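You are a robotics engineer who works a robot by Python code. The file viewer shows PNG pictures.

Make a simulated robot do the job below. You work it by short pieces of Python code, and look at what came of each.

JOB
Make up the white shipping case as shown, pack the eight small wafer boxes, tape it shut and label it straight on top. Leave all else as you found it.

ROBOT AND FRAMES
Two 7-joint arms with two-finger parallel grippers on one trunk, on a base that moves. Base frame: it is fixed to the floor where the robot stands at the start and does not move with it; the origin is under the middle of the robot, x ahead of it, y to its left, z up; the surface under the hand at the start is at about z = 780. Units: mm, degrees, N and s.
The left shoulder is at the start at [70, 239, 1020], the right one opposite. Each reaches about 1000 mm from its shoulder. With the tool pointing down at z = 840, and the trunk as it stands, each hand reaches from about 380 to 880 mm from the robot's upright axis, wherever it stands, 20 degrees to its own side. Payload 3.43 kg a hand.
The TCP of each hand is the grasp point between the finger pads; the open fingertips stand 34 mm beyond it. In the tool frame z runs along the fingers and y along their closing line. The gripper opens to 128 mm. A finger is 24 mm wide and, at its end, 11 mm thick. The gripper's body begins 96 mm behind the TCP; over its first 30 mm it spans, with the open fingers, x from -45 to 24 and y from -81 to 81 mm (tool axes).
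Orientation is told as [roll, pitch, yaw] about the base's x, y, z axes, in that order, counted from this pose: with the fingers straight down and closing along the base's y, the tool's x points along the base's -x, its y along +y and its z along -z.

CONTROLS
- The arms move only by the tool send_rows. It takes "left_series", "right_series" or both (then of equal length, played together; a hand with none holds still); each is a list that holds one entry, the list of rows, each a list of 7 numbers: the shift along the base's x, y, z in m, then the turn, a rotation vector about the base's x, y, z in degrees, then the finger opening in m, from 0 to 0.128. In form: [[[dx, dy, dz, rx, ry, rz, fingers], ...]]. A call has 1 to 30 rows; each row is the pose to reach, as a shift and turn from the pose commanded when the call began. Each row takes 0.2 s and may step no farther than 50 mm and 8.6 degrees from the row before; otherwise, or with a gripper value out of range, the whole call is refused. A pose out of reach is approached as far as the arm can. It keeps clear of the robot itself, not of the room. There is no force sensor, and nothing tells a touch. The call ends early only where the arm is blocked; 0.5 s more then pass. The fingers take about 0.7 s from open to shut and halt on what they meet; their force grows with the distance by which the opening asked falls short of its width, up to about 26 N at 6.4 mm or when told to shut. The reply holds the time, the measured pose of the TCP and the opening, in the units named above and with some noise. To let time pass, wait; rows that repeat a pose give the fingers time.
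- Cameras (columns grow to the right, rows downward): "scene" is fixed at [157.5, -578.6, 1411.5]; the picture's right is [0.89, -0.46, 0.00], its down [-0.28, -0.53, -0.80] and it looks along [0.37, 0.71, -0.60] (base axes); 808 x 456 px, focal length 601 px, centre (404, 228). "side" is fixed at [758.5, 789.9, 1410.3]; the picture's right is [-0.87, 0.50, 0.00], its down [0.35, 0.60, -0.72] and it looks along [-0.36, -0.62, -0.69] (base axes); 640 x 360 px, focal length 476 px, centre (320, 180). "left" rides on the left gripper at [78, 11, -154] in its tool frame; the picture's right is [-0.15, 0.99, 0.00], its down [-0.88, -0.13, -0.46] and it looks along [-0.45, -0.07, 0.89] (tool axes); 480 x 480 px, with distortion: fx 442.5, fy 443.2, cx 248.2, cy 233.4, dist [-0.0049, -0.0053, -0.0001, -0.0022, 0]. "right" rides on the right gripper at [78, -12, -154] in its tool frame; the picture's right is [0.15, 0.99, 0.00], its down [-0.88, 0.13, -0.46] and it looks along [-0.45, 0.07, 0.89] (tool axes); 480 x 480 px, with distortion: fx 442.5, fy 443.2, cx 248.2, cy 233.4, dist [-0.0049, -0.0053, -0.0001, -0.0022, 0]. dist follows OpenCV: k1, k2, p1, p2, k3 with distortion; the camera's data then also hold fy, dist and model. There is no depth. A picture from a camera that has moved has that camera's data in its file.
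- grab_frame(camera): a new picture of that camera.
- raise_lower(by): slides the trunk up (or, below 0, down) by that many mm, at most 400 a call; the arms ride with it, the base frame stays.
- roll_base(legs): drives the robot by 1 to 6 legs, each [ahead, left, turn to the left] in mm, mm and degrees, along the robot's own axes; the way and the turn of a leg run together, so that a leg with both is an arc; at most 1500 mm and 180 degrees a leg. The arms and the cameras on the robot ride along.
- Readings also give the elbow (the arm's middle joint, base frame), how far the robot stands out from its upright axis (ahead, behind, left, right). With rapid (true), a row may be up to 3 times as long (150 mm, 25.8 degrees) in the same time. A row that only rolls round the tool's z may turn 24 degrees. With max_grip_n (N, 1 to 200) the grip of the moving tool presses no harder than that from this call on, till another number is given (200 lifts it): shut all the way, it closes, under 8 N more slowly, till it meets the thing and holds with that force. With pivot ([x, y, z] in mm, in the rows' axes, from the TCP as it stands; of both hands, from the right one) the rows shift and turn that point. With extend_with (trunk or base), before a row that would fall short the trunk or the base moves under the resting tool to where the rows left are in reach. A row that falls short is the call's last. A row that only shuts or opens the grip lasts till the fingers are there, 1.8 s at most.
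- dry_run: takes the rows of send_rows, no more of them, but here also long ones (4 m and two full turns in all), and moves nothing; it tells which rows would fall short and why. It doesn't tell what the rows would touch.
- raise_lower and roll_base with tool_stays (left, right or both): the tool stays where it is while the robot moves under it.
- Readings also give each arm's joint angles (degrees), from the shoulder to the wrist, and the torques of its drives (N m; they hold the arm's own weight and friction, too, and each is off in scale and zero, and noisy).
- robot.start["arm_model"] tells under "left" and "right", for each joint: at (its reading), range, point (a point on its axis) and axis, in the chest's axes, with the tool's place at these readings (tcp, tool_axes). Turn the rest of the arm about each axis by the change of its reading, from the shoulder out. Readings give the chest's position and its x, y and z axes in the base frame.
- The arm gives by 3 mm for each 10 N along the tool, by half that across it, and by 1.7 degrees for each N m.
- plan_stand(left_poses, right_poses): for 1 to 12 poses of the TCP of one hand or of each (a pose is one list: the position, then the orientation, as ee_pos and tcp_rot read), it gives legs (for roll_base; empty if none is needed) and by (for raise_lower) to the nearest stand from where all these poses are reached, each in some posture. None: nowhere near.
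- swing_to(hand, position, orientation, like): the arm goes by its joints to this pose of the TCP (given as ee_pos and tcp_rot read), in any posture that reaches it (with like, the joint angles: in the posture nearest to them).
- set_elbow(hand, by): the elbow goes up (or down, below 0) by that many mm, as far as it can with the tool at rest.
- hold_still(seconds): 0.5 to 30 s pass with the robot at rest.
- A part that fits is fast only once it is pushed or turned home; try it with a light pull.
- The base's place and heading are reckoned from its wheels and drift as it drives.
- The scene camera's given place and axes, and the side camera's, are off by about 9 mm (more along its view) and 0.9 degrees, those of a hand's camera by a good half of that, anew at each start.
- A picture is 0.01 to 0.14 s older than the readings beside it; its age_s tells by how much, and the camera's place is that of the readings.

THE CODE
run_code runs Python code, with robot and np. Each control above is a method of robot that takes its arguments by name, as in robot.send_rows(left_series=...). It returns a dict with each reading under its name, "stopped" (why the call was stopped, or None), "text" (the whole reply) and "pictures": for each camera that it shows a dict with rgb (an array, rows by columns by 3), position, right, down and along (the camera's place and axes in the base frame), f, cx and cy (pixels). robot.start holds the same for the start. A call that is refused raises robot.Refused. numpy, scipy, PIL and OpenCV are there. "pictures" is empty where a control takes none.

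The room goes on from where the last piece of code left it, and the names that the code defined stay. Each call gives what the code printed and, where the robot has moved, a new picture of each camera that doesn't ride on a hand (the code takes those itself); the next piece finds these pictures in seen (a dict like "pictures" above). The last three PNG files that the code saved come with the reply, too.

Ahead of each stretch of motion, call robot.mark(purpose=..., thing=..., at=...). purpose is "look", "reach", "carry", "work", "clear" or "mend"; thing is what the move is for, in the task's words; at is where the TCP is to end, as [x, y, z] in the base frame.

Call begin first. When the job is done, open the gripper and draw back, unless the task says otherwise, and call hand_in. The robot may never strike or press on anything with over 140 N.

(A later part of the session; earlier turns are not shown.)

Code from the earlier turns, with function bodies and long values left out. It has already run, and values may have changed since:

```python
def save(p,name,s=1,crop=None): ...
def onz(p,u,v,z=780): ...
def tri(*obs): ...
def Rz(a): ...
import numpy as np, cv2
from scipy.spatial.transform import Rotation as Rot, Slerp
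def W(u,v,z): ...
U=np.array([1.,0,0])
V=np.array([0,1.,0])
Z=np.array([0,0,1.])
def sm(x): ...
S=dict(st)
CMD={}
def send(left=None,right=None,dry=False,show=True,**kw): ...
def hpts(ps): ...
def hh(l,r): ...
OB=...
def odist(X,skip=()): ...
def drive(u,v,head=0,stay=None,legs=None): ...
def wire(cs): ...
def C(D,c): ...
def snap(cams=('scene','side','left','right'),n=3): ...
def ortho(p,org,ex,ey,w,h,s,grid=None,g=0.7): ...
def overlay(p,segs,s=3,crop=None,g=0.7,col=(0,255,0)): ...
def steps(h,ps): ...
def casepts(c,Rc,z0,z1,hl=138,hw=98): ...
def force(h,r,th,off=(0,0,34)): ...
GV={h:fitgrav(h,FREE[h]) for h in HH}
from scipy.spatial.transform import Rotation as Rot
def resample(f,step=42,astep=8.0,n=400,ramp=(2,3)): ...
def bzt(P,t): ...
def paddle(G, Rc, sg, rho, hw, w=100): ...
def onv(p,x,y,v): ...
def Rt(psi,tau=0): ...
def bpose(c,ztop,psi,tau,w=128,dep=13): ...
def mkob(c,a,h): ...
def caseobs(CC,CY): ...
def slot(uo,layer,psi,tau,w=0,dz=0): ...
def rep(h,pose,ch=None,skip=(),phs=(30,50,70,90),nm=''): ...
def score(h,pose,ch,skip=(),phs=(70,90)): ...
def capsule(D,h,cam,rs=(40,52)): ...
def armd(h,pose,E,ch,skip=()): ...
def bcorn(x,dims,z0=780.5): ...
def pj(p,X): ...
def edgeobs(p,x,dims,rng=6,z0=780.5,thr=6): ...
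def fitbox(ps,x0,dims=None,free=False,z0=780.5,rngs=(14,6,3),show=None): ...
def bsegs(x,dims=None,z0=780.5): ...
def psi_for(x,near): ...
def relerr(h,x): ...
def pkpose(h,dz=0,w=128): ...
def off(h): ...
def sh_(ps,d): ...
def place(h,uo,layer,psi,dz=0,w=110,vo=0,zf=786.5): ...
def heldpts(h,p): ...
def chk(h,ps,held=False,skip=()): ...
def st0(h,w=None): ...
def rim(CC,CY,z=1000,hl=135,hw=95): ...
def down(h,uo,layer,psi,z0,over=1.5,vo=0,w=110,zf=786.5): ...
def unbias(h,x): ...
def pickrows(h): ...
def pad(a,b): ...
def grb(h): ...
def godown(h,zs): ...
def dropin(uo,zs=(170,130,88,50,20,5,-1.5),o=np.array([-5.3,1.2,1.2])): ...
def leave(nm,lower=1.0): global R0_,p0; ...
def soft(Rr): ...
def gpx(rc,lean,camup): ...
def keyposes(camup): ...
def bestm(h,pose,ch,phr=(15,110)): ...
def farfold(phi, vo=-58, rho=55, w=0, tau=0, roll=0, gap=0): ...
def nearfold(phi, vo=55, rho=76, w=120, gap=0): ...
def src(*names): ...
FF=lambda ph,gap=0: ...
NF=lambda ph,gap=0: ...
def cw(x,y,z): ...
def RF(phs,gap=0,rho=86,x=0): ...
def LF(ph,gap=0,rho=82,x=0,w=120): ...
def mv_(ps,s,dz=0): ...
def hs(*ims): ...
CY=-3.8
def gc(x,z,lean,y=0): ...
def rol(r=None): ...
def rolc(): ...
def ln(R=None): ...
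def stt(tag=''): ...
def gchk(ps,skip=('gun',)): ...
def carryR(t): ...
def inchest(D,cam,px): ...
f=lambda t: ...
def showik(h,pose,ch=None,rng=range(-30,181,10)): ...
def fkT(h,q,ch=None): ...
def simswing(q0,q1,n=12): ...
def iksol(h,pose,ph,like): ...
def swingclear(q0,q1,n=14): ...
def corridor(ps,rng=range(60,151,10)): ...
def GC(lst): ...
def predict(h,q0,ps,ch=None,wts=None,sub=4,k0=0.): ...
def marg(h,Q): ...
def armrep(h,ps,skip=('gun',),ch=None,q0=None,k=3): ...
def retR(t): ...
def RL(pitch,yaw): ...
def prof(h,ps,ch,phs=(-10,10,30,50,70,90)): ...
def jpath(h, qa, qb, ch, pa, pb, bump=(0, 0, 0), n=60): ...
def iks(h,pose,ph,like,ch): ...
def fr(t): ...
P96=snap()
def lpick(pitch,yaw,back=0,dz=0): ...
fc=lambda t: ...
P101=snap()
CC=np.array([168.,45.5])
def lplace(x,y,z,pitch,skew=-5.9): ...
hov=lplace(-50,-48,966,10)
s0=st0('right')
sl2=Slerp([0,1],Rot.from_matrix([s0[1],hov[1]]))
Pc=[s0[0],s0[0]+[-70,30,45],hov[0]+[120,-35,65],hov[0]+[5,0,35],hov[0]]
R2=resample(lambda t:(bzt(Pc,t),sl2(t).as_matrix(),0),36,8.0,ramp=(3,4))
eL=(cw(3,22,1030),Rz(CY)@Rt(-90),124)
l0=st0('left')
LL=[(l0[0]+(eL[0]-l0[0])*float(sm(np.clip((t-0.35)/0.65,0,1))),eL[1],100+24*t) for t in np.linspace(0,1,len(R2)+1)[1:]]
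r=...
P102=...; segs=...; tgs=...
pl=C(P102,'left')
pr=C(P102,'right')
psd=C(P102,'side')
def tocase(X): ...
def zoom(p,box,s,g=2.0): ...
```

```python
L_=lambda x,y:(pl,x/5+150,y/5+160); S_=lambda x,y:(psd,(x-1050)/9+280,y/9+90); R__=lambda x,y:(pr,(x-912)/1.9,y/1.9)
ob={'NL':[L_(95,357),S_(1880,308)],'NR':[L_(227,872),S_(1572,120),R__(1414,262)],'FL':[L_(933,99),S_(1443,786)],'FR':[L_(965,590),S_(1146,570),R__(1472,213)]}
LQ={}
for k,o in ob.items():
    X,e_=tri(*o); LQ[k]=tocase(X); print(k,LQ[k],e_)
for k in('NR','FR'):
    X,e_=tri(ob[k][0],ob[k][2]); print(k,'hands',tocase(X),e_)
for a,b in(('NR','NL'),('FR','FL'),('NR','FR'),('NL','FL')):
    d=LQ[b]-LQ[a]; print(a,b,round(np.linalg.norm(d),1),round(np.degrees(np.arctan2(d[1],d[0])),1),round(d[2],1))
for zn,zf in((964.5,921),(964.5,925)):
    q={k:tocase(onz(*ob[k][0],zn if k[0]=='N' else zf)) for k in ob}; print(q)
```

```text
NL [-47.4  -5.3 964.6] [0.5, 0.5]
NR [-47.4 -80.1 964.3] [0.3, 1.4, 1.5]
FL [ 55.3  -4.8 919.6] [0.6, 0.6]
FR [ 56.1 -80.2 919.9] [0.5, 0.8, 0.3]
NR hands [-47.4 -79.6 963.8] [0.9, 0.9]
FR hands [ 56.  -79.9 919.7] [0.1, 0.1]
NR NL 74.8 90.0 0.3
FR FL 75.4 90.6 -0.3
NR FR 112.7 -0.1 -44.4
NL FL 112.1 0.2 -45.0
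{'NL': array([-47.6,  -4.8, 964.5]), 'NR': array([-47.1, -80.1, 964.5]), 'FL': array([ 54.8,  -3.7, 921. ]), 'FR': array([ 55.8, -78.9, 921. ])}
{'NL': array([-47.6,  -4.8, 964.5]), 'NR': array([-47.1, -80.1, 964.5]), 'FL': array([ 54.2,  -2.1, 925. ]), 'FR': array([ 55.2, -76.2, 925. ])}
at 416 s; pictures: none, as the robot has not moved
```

```python
p0,R0_=CMD['right']; Rc=Rz(CY)
dd=[(0,-3,-1.5),(0,-5.6,-5),(0,-6,-10),(0,-6,-14.5),(-1.6,-6,-19),(-4.3,-6,-25),(-6.6,-6,-31.5),(-8.1,-6,-37),(-8.8,-6,-40),(-9,-6,-41.2)]
RR=[(p0+Rc@np.array(d,float),R0_,0) for d in dd]
l0=st0('left'); oL=np.array([-0.6,-2.1,-1.8]); eL=(cw(37,-48.7,905+34+28)+oL,l0[1],8)
Pc=[l0[0],l0[0]+Rc@np.array([34,-20,0.]),eL[0]+[0,0,45],eL[0]]
LL=[(bzt(Pc,float(sm(t))),l0[1],124-116*min(1,t/0.5)) for t in np.linspace(0,1,len(RR)+1)[1:]]
print([round(hh(l,r)) for l,r in zip(LL,RR)],steps('left',LL)); chk('right',RR)
robot.mark(purpose='carry',thing='label laid on the top of the case',at=W(*RR[-1][0]).tolist())
send(left=LL,right=RR); print(off('left'),off('right'),force('left',S,GV['left']),force('right',S,GV['right']))
P103=snap()
save(hs(overlay(C(P103,'left'),tgs,1.9,g=1.6),overlay(C(P103,'right'),tgs,1.9,g=1.2)),'a.png')
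save(hs(zoom(C(P103,'side'),(270,90,410,210),7,2.0),zoom(C(P103,'scene'),(260,80,400,200),7,2.0)),'b.png')
```

```text
[48, 50, 48, 49, 56, 58, 60, 60, 60, 61] (np.float64(17.2), np.float64(0.0))
right cas32 cas32 cas32 cas32 cas27 cas21 cas15 cas9 cas6 cas5 (np.float64(6.9), np.float64(0.0))
!! off left [3.8 4.7 0.1] 0.1
t 418.9 stopped: None | base [-129.3, 96.4, 16.7] chest z 1337.4
  left T [204.9  -3.  965.3] z [-0.0, 0.0, -1.0] x [0.07, 1.0, 0.0] w 9.0 q [ 69  12 -76  78  68 -95 -31]
  right T [ 89.8   1.1 926.7] z [0.97, -0.16, -0.18] x [-0.16, -0.99, 0.01] w 0.1 q [ 15   6 -68 103 -62 -83 -15]
[3.8 4.7 0.1] [ 0.5  1.6 -1.1] [0.2 0.5 1.1] [-2.1 -0.4 -0.6]
at 419 s; pictures: scene, side, a.png, b.png
```

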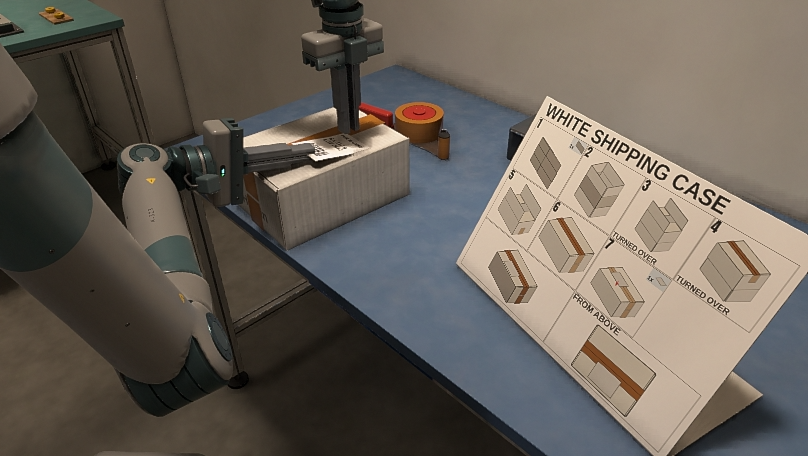

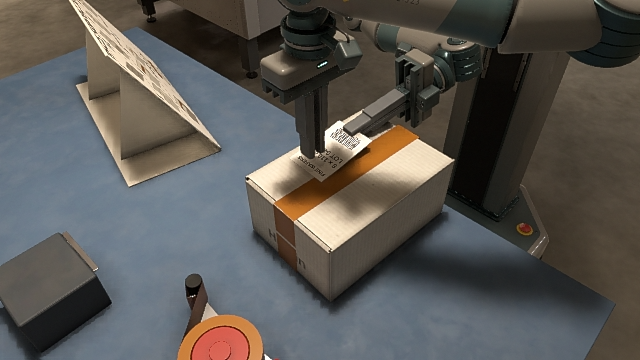

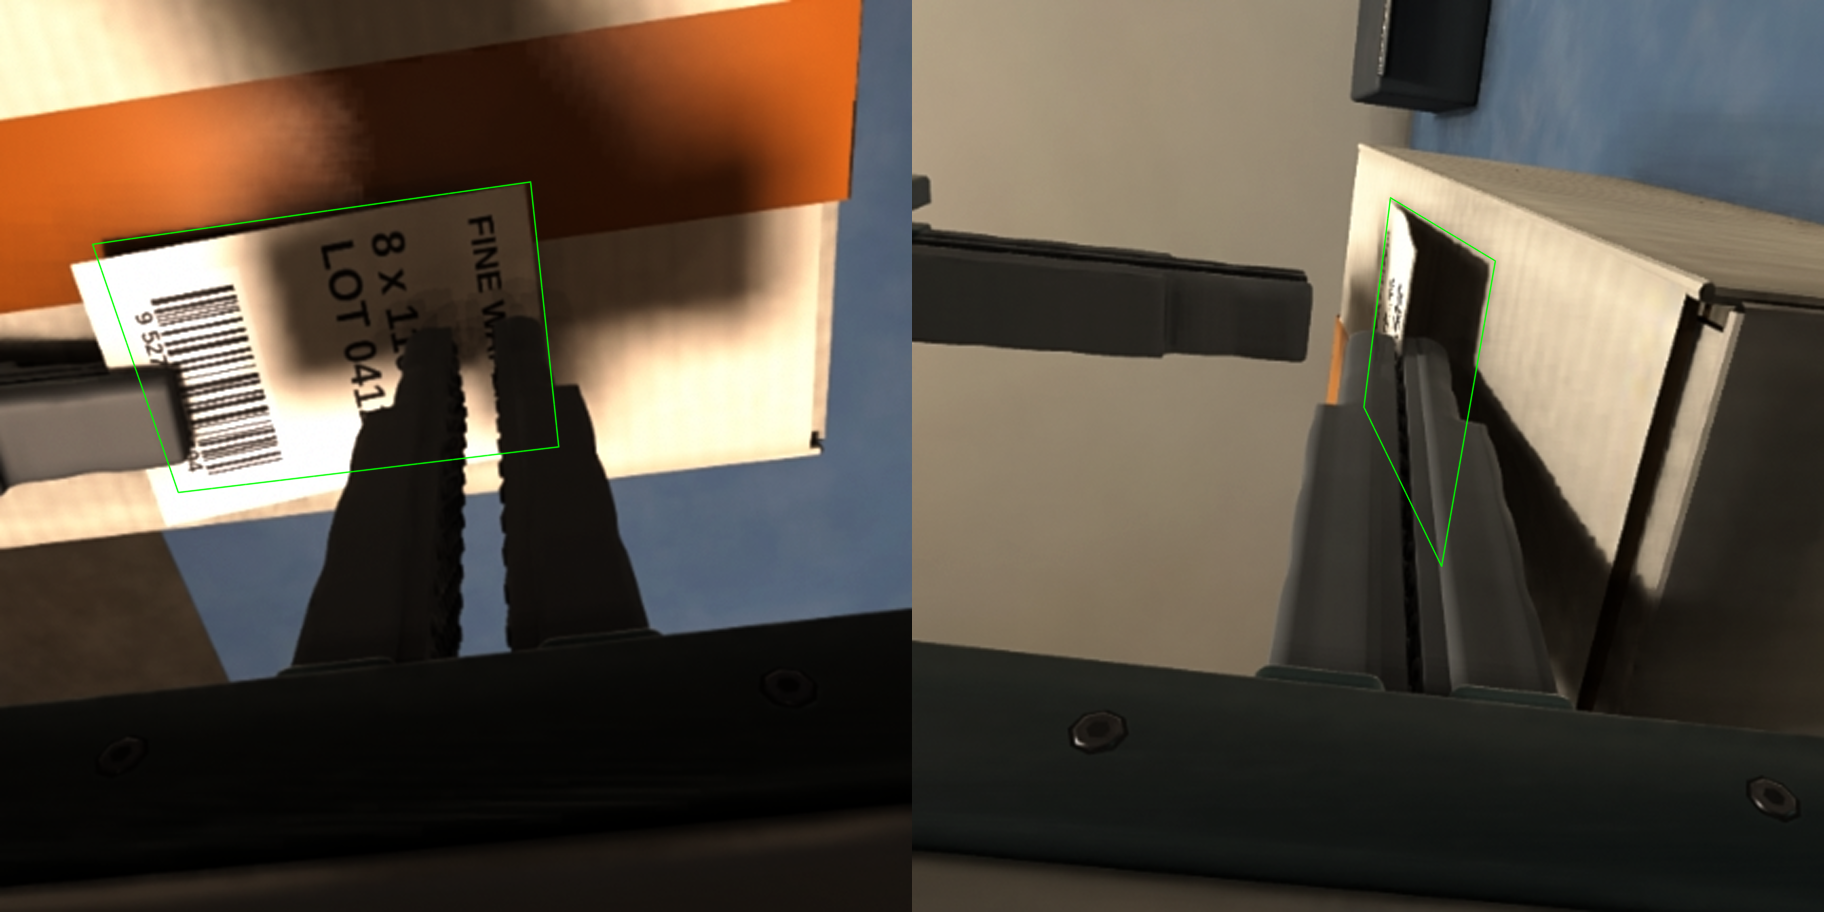

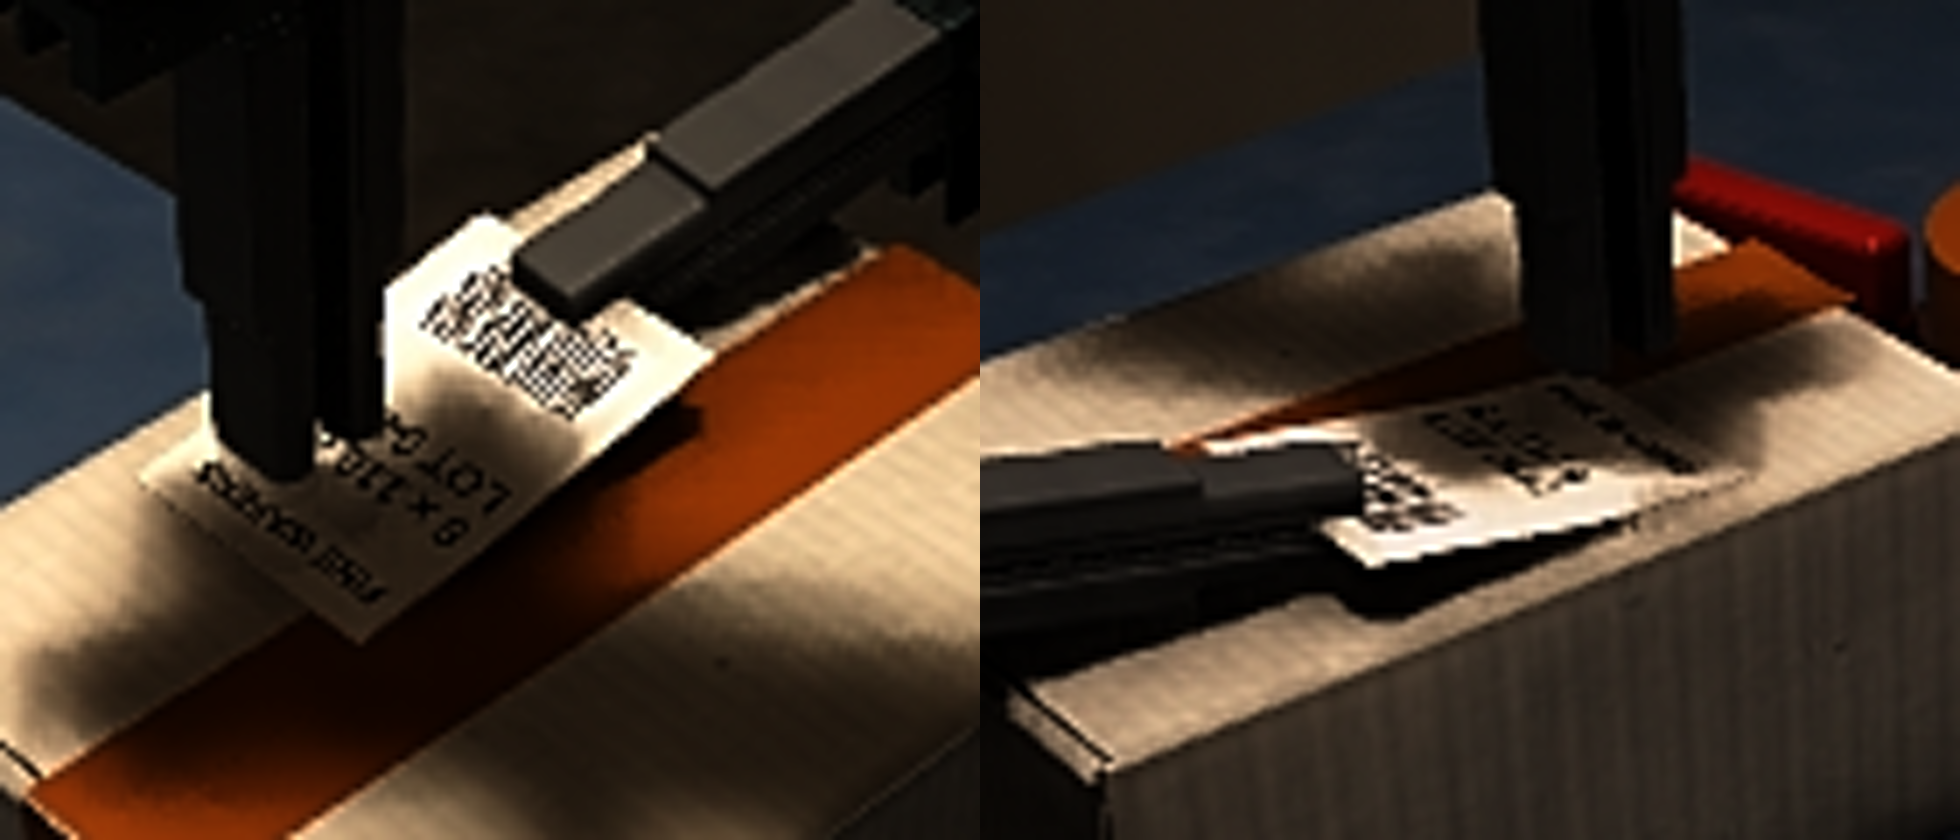

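```python
p0,R0_=CMD['left']; p0=p0+[0,-2,0]
robot.mark(purpose='work',thing='label, pressed onto the case',at=W(*(p0-Z*29.5)).tolist())
send(left=[(p0-Z*d,R0_,8) for d in(7,16,23,27,29.5)]); print(off('left'),force('left',S,GV['left']),force('right',S,GV['right']))
P104=snap(('left','right','side'))
save(hs(overlay(C(P104,'left'),tgs,1.9,g=1.0),overlay(C(P104,'right'),tgs,1.9,g=1.0)),'a.png')
```

```text
!! off left [3.4 2.  3.3] 0.2
t 420.3 stopped: None | base [-129.3, 96.4, 16.7] chest z 1336.6
  left T [204.5  -7.7 939. ] z [0.0, 0.0, -1.0] x [0.07, 1.0, 0.0] w 9.0 q [ 67  12 -77  76  66 -92 -32]
  right T [ 89.8   1.  926.7] z [0.97, -0.16, -0.18] x [-0.16, -0.99, 0.01] w 0.1 q [ 15   6 -68 103 -62 -83 -15]
[3.4 2.  3.3] [ 0.9 -0.2 -4.7] [-2.4 -0.5 -0.6]
at 420 s; pictures: scene, side, a.png
```

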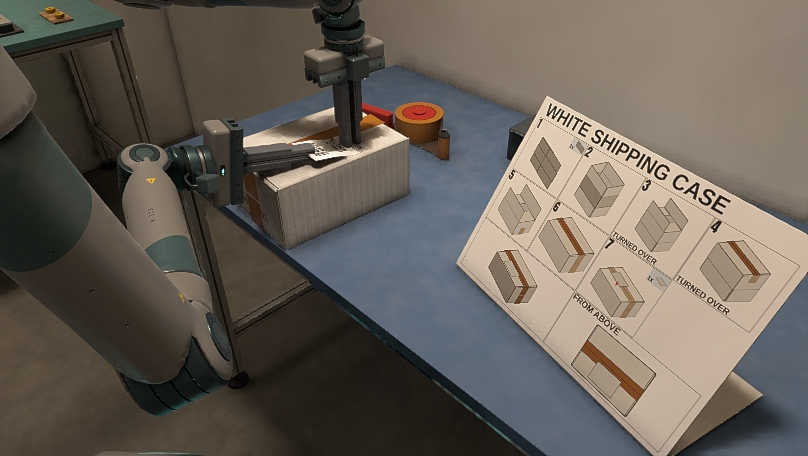

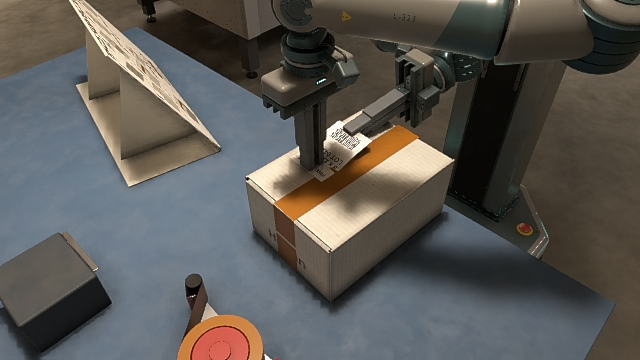

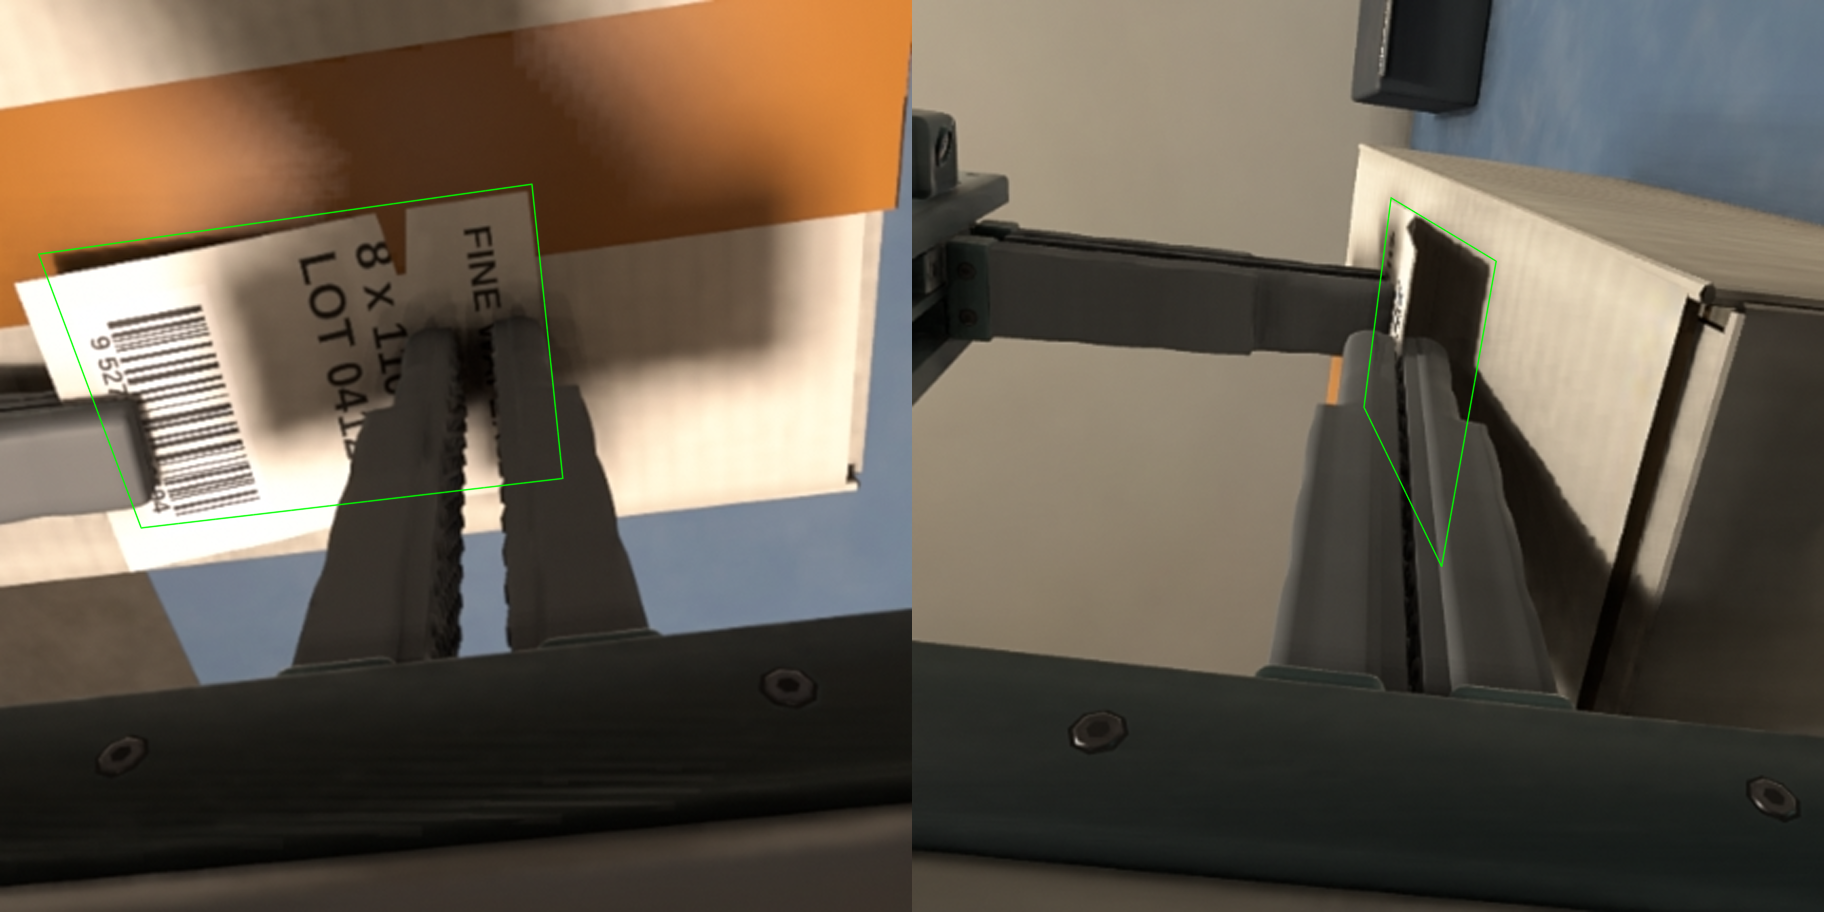

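```python
p0,R0_=CMD['right']; bk=-(Rz(CY)@U)
robot.mark(purpose='clear',thing='label',at=W(*(p0+bk*50+Z*12)).tolist())
send(right=[(p0+Z*2.5,R0_,10)],show=False)
send(right=[(p0+bk*a+Z*b,R0_,10) for a,b in((3,2.5),(10,2.5),(19,2.5),(30,4),(42,8),(50,12))]); print(off('right'),force('left',S,GV['left']),force('right',S,GV['right']))
P105=snap()
save(hs(overlay(C(P105,'left'),tgs,1.9,g=1.0),overlay(C(P105,'right'),tgs,1.9,g=1.0)),'a.png')
save(hs(zoom(C(P105,'side'),(270,90,410,210),7,1.5),zoom(C(P105,'scene'),(260,80,400,200),7,1.5)),'b.png')
```

```text
!! off right [ 1.7  2.4 -3.2] 0.9
!! off right [ 1.8  2.1 -3.2] 0.9
t 423.5 stopped: None | base [-129.3, 96.4, 16.7] chest z 1336.9
  left T [204.4  -7.6 938.8] z [0.0, 0.0, -1.0] x [0.07, 1.0, 0.0] w 9.0 q [ 67  12 -77  76  66 -92 -32]
  right T [ 41.1   4.9 936.6] z [0.97, -0.16, -0.19] x [-0.16, -0.99, 0.01] w 10.4 q [ 11   6 -71 109 -65 -87 -17]
[ 1.8  2.1 -3.2] [ 0.2 -0.1 -4.6] [-4.4 -0.2 -0.3]
at 424 s; pictures: scene, side, a.png, b.png
```

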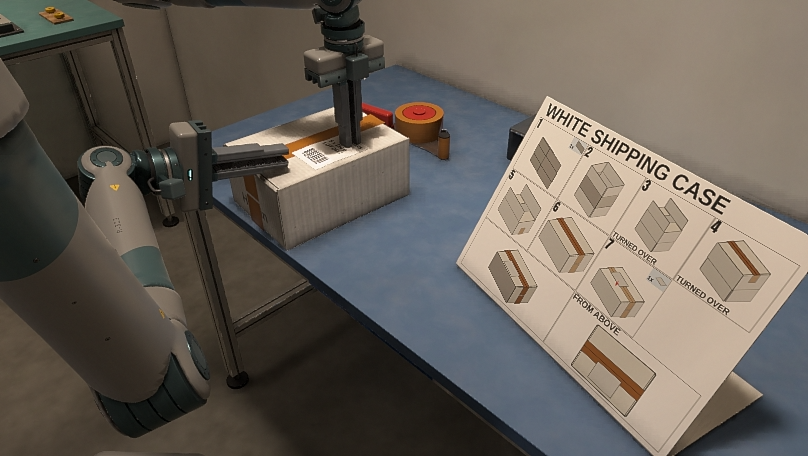

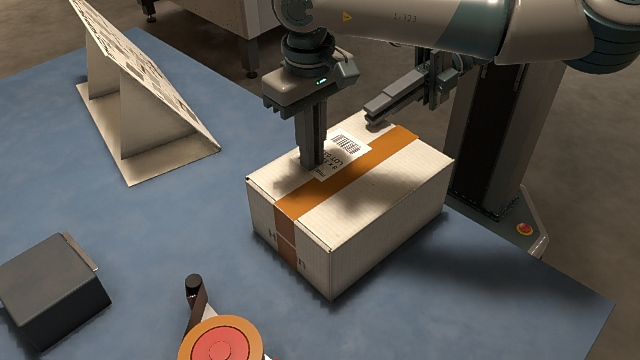

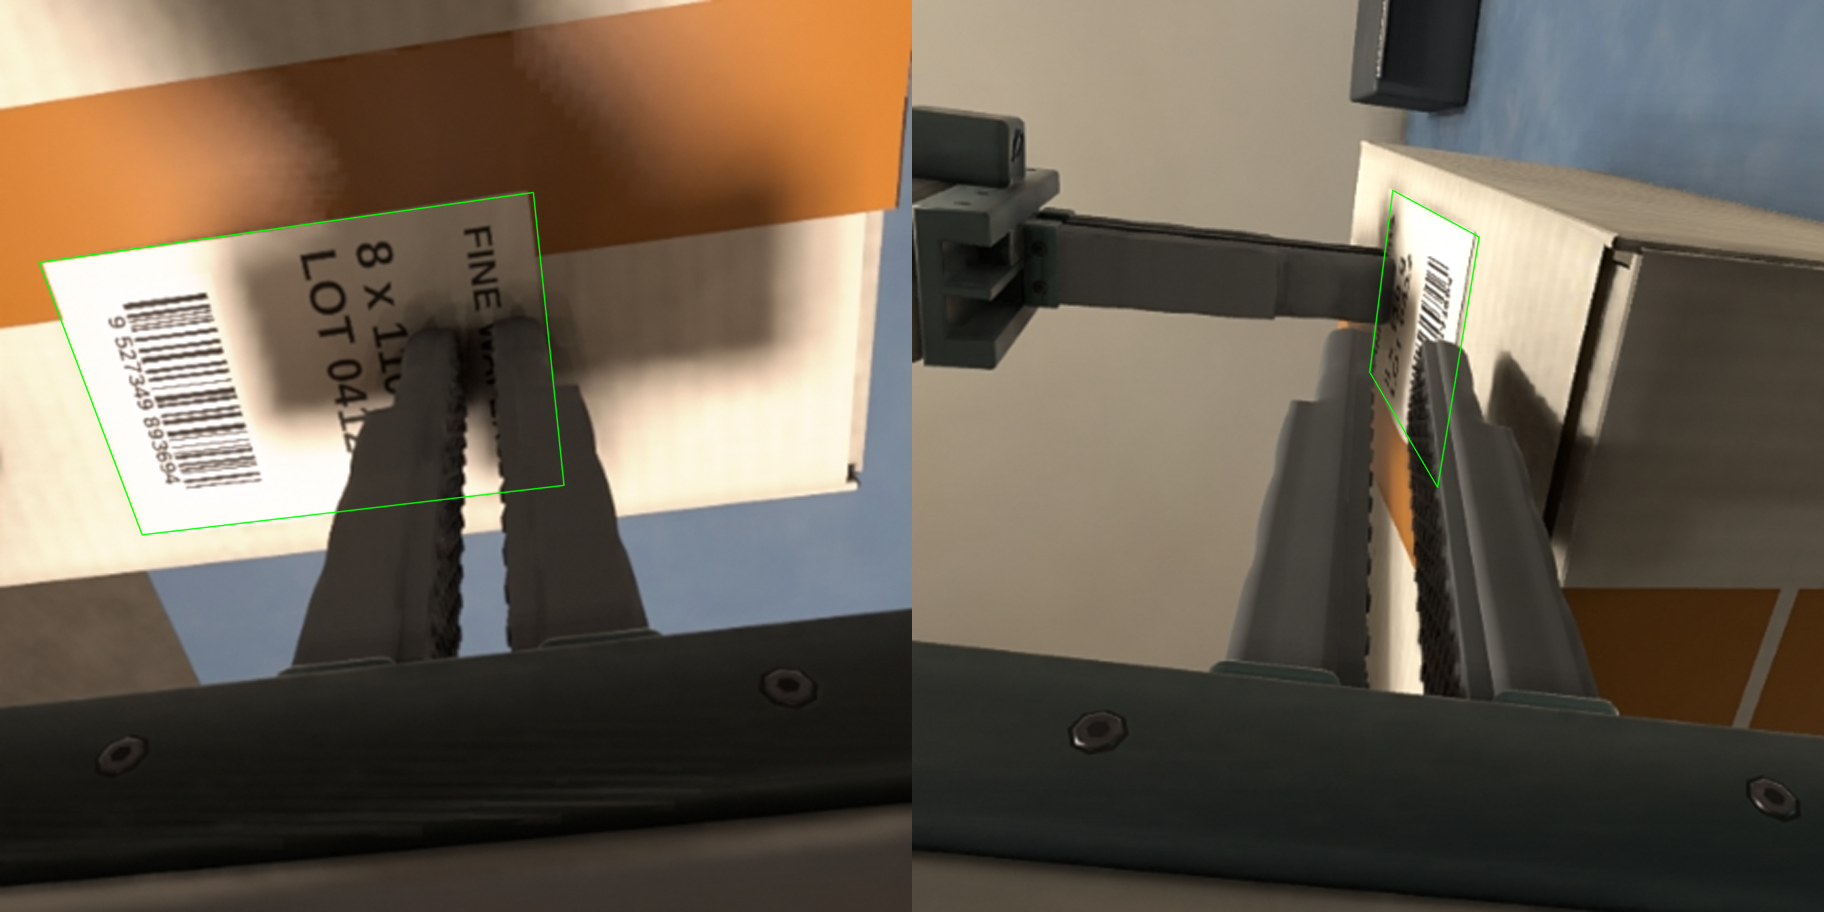

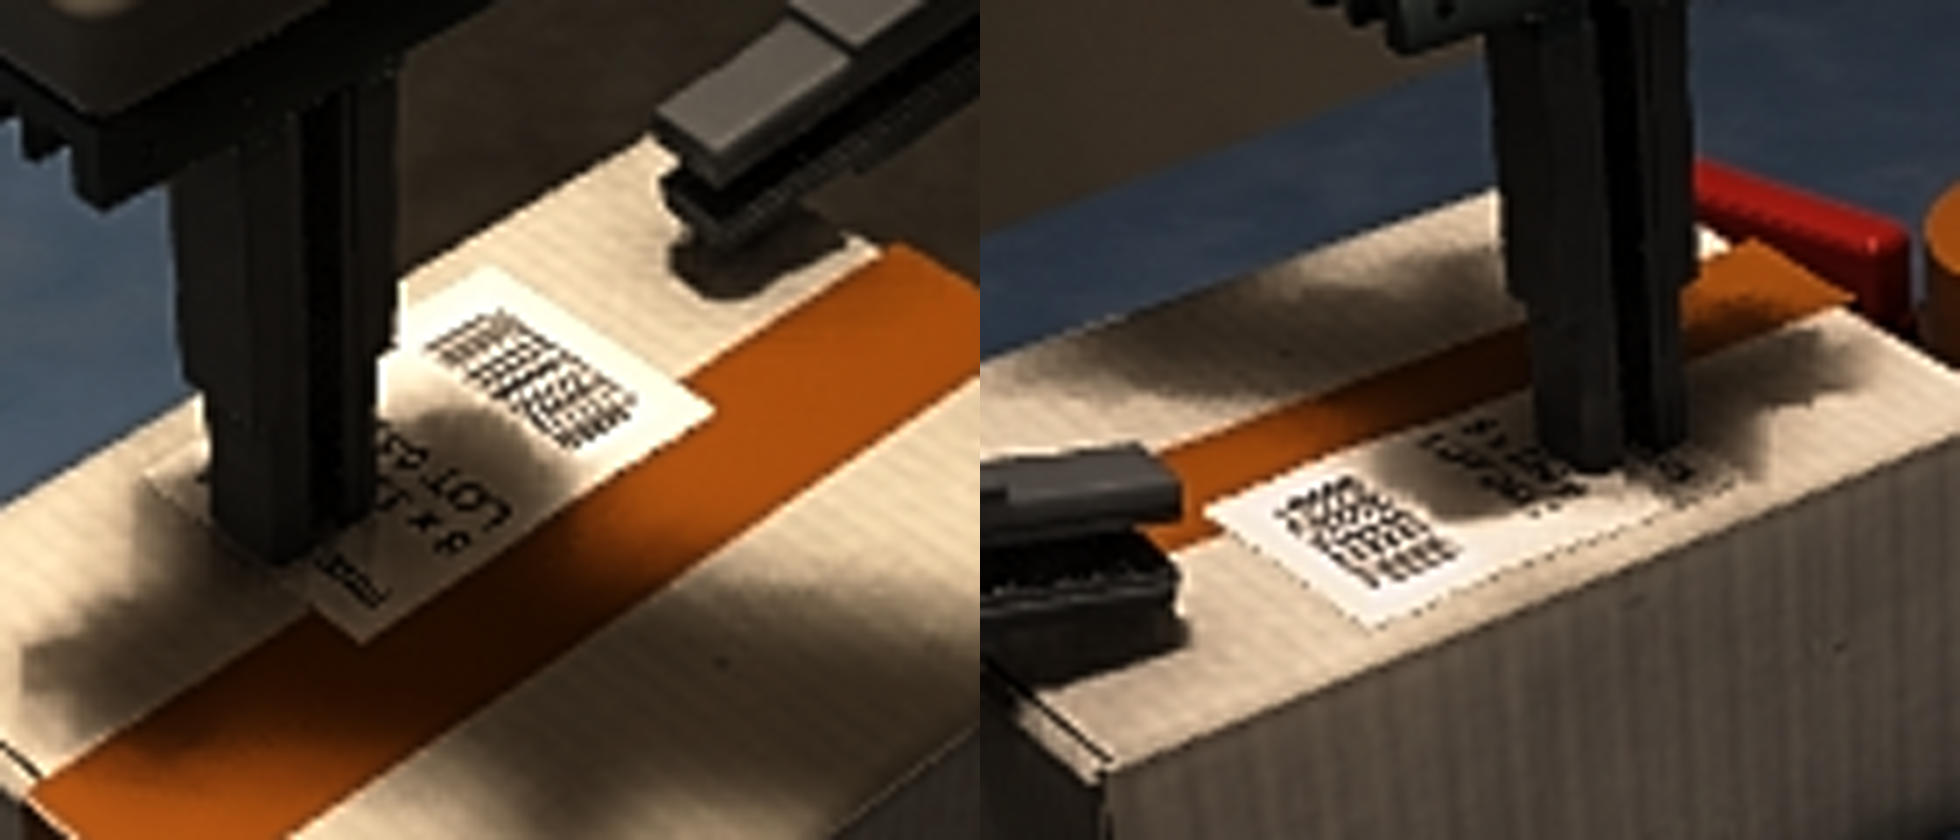

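```python
p0,R0_=CMD['left']; ux=Rz(CY)@U
LL=[(p0-Z*2.2,R0_,8)]*2
for k in(1,2,3):
    a=-25.3*(k-1); b=-25.3*k
    LL+=[(p0+ux*a+Z*7,R0_,8),(p0+ux*(a*0.75+b*0.25)+Z*12,R0_,8),(p0+ux*(a*0.1+b*0.9)+Z*11,R0_,8),(p0+ux*b+Z*4,R0_,8),(p0+ux*b-Z*2.2,R0_,8),(p0+ux*b-Z*2.4,R0_,8),(p0+ux*b-Z*2.4,R0_,8)]
r0=st0('right'); eR=(np.array([-15.,-85,1000]),r0[1],90)
RR=[(bzt([r0[0],r0[0]+[-30,0,25],eR[0]+[0,40,0],eR[0]],float(sm(t))),r0[1],10+80*float(np.clip((t-0.4)/0.6,0,1))) for t in np.linspace(0,1,10)[1:]]
RR+=[RR[-1]]*(len(LL)-len(RR))
chk('right',RR[:9]); print(min(hh(l,r) for l,r in zip(LL,RR))); armrep('right',RR[:9],k=8)
r=send(left=LL,right=RR,dry=True)
if 'every row is in reach' in r['text']:
    robot.mark(purpose='work',thing='label, pressed onto the case',at=W(*LL[-1][0]).tolist())
    send(left=LL,right=RR); print(off('left'),force('left',S,GV['left']))
    P106=snap(('left','side'))
    save(overlay(C(P106,'left'),tgs,1.9,g=1.0),'a.png')
```

```text
right cas16 cas23 cas34 cas43 cas48 cas50 cas51 cas52 cas50 (np.float64(22.8), np.float64(0.0))
38.21749301634139
    [ 36   3 942] [ 11   6 -71 109 -66 -87 -18] m 27 E [-289 -276  917]
    [ -15  -85 1000] [  7  17 -71 130 -67 -92 -26] m 13 E [-320 -353  921]
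   min margin 14 max dq/row 4.0 arm cas183 cas193 cas207 cas221 cas234 cas243 cas247 cas248 cas248
every row is in reach
!! off left [2.6 3.2 6. ] 0.1
t 428.2 stopped: None | base [-129.3, 96.4, 16.7] chest z 1337.7
  left T [128.   -1.5 939.3] z [0.0, -0.0, -1.0] x [0.07, 1.0, -0.0] w 9.0 q [ 64  17 -78  94  65 -95 -21]
  right T [-15.1 -84.  999.1] z [0.97, -0.16, -0.18] x [-0.16, -0.99, 0.01] w 90.2 q [  7  17 -71 131 -66 -92 -26]
[2.6 3.2 6. ] [  0.3  -0.7 -11.5]
at 428 s; pictures: scene, side, a.png
```

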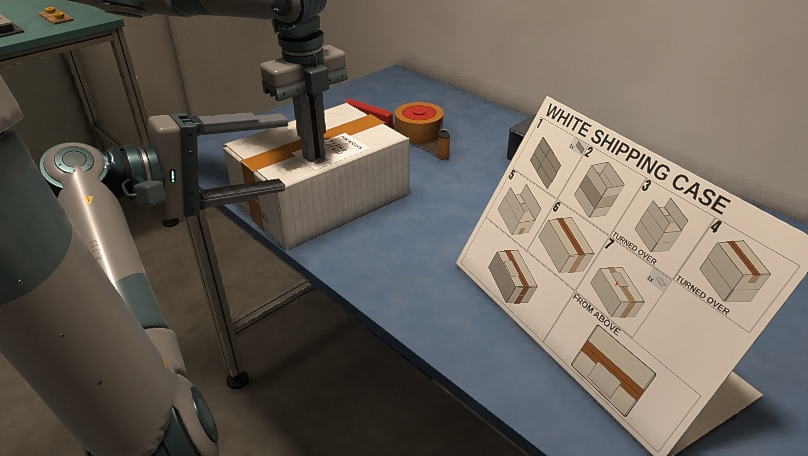

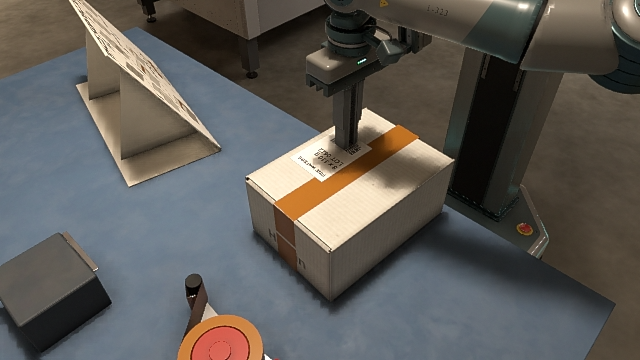

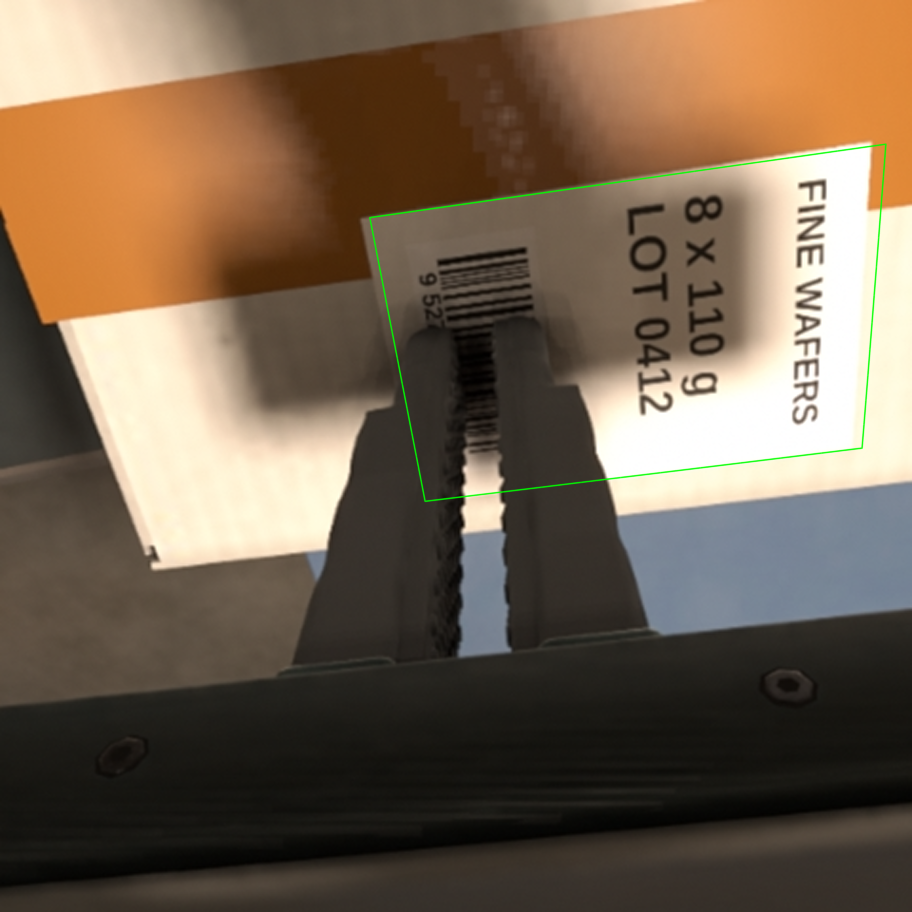

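```python
s0=st0('left'); eL=(np.array([160.,95,1065]),s0[1],124)
Pc=[s0[0],s0[0]+[0,0,70],eL[0]+[-10,-45,0],eL[0]]
LL=[(bzt(Pc,float(sm(t))),s0[1],8+116*float(np.clip((t-0.2)/0.7,0,1))) for t in np.linspace(0,1,10)[1:]]
print(steps('left',LL),min(hh(l,CMD['right']+(90,)) for l in LL))
robot.mark(purpose='clear',thing='the finished case',at=W(*eL[0]).tolist())
send(left=LL)
P107=snap()
pl=C(P107,'left')
ex=-(Rz(CY)@U); ey=Rz(CY)@V
tv=ortho(pl,cw(-150,110,905),Rz(CY)@U,-(Rz(CY)@V),300,220,4,grid=None,g=2.2)
for X in[(-57,-10.5),(57,-10.5),(57,-85.5),(-57,-85.5),(-135,95),(135,95),(135,-95),(-135,-95),(-138,0),(138,0)]: cv2.drawMarker(tv,(int((X[0]+150)*4),int((110-X[1])*4)),(0,255,0),0,14,1)
save(tv,'a.png')
save(hs(zoom(C(P107,'side'),(230,90,470,310),4,0.8),zoom(C(P107,'scene'),(200,70,440,290),4,0.8)),'b.png')
save(hs(overlay(C(P107,'right'),[],1.9),overlay(pl,[],1.9,g=1.2)),'c.png')
```

```text
(np.float64(31.6), np.float64(0.0)) 38.42475036989563
!! off left [4.8 3.7 0.2] 0.1
t 430.8 stopped: None | base [-129.3, 96.4, 16.7] chest z 1334.4
  left T [ 164.8   98.7 1065.2] z [-0.0, -0.0, -1.0] x [0.07, 1.0, -0.0] w 124.1 q [  74   28  -72   98   78 -102  -27]
  right T [-13.  -83.9 999.4] z [0.97, -0.16, -0.18] x [-0.16, -0.99, 0.01] w 90.2 q [  7  17 -71 131 -66 -92 -27]
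at 431 s; pictures: scene, side, a.png, b.png, c.png
```

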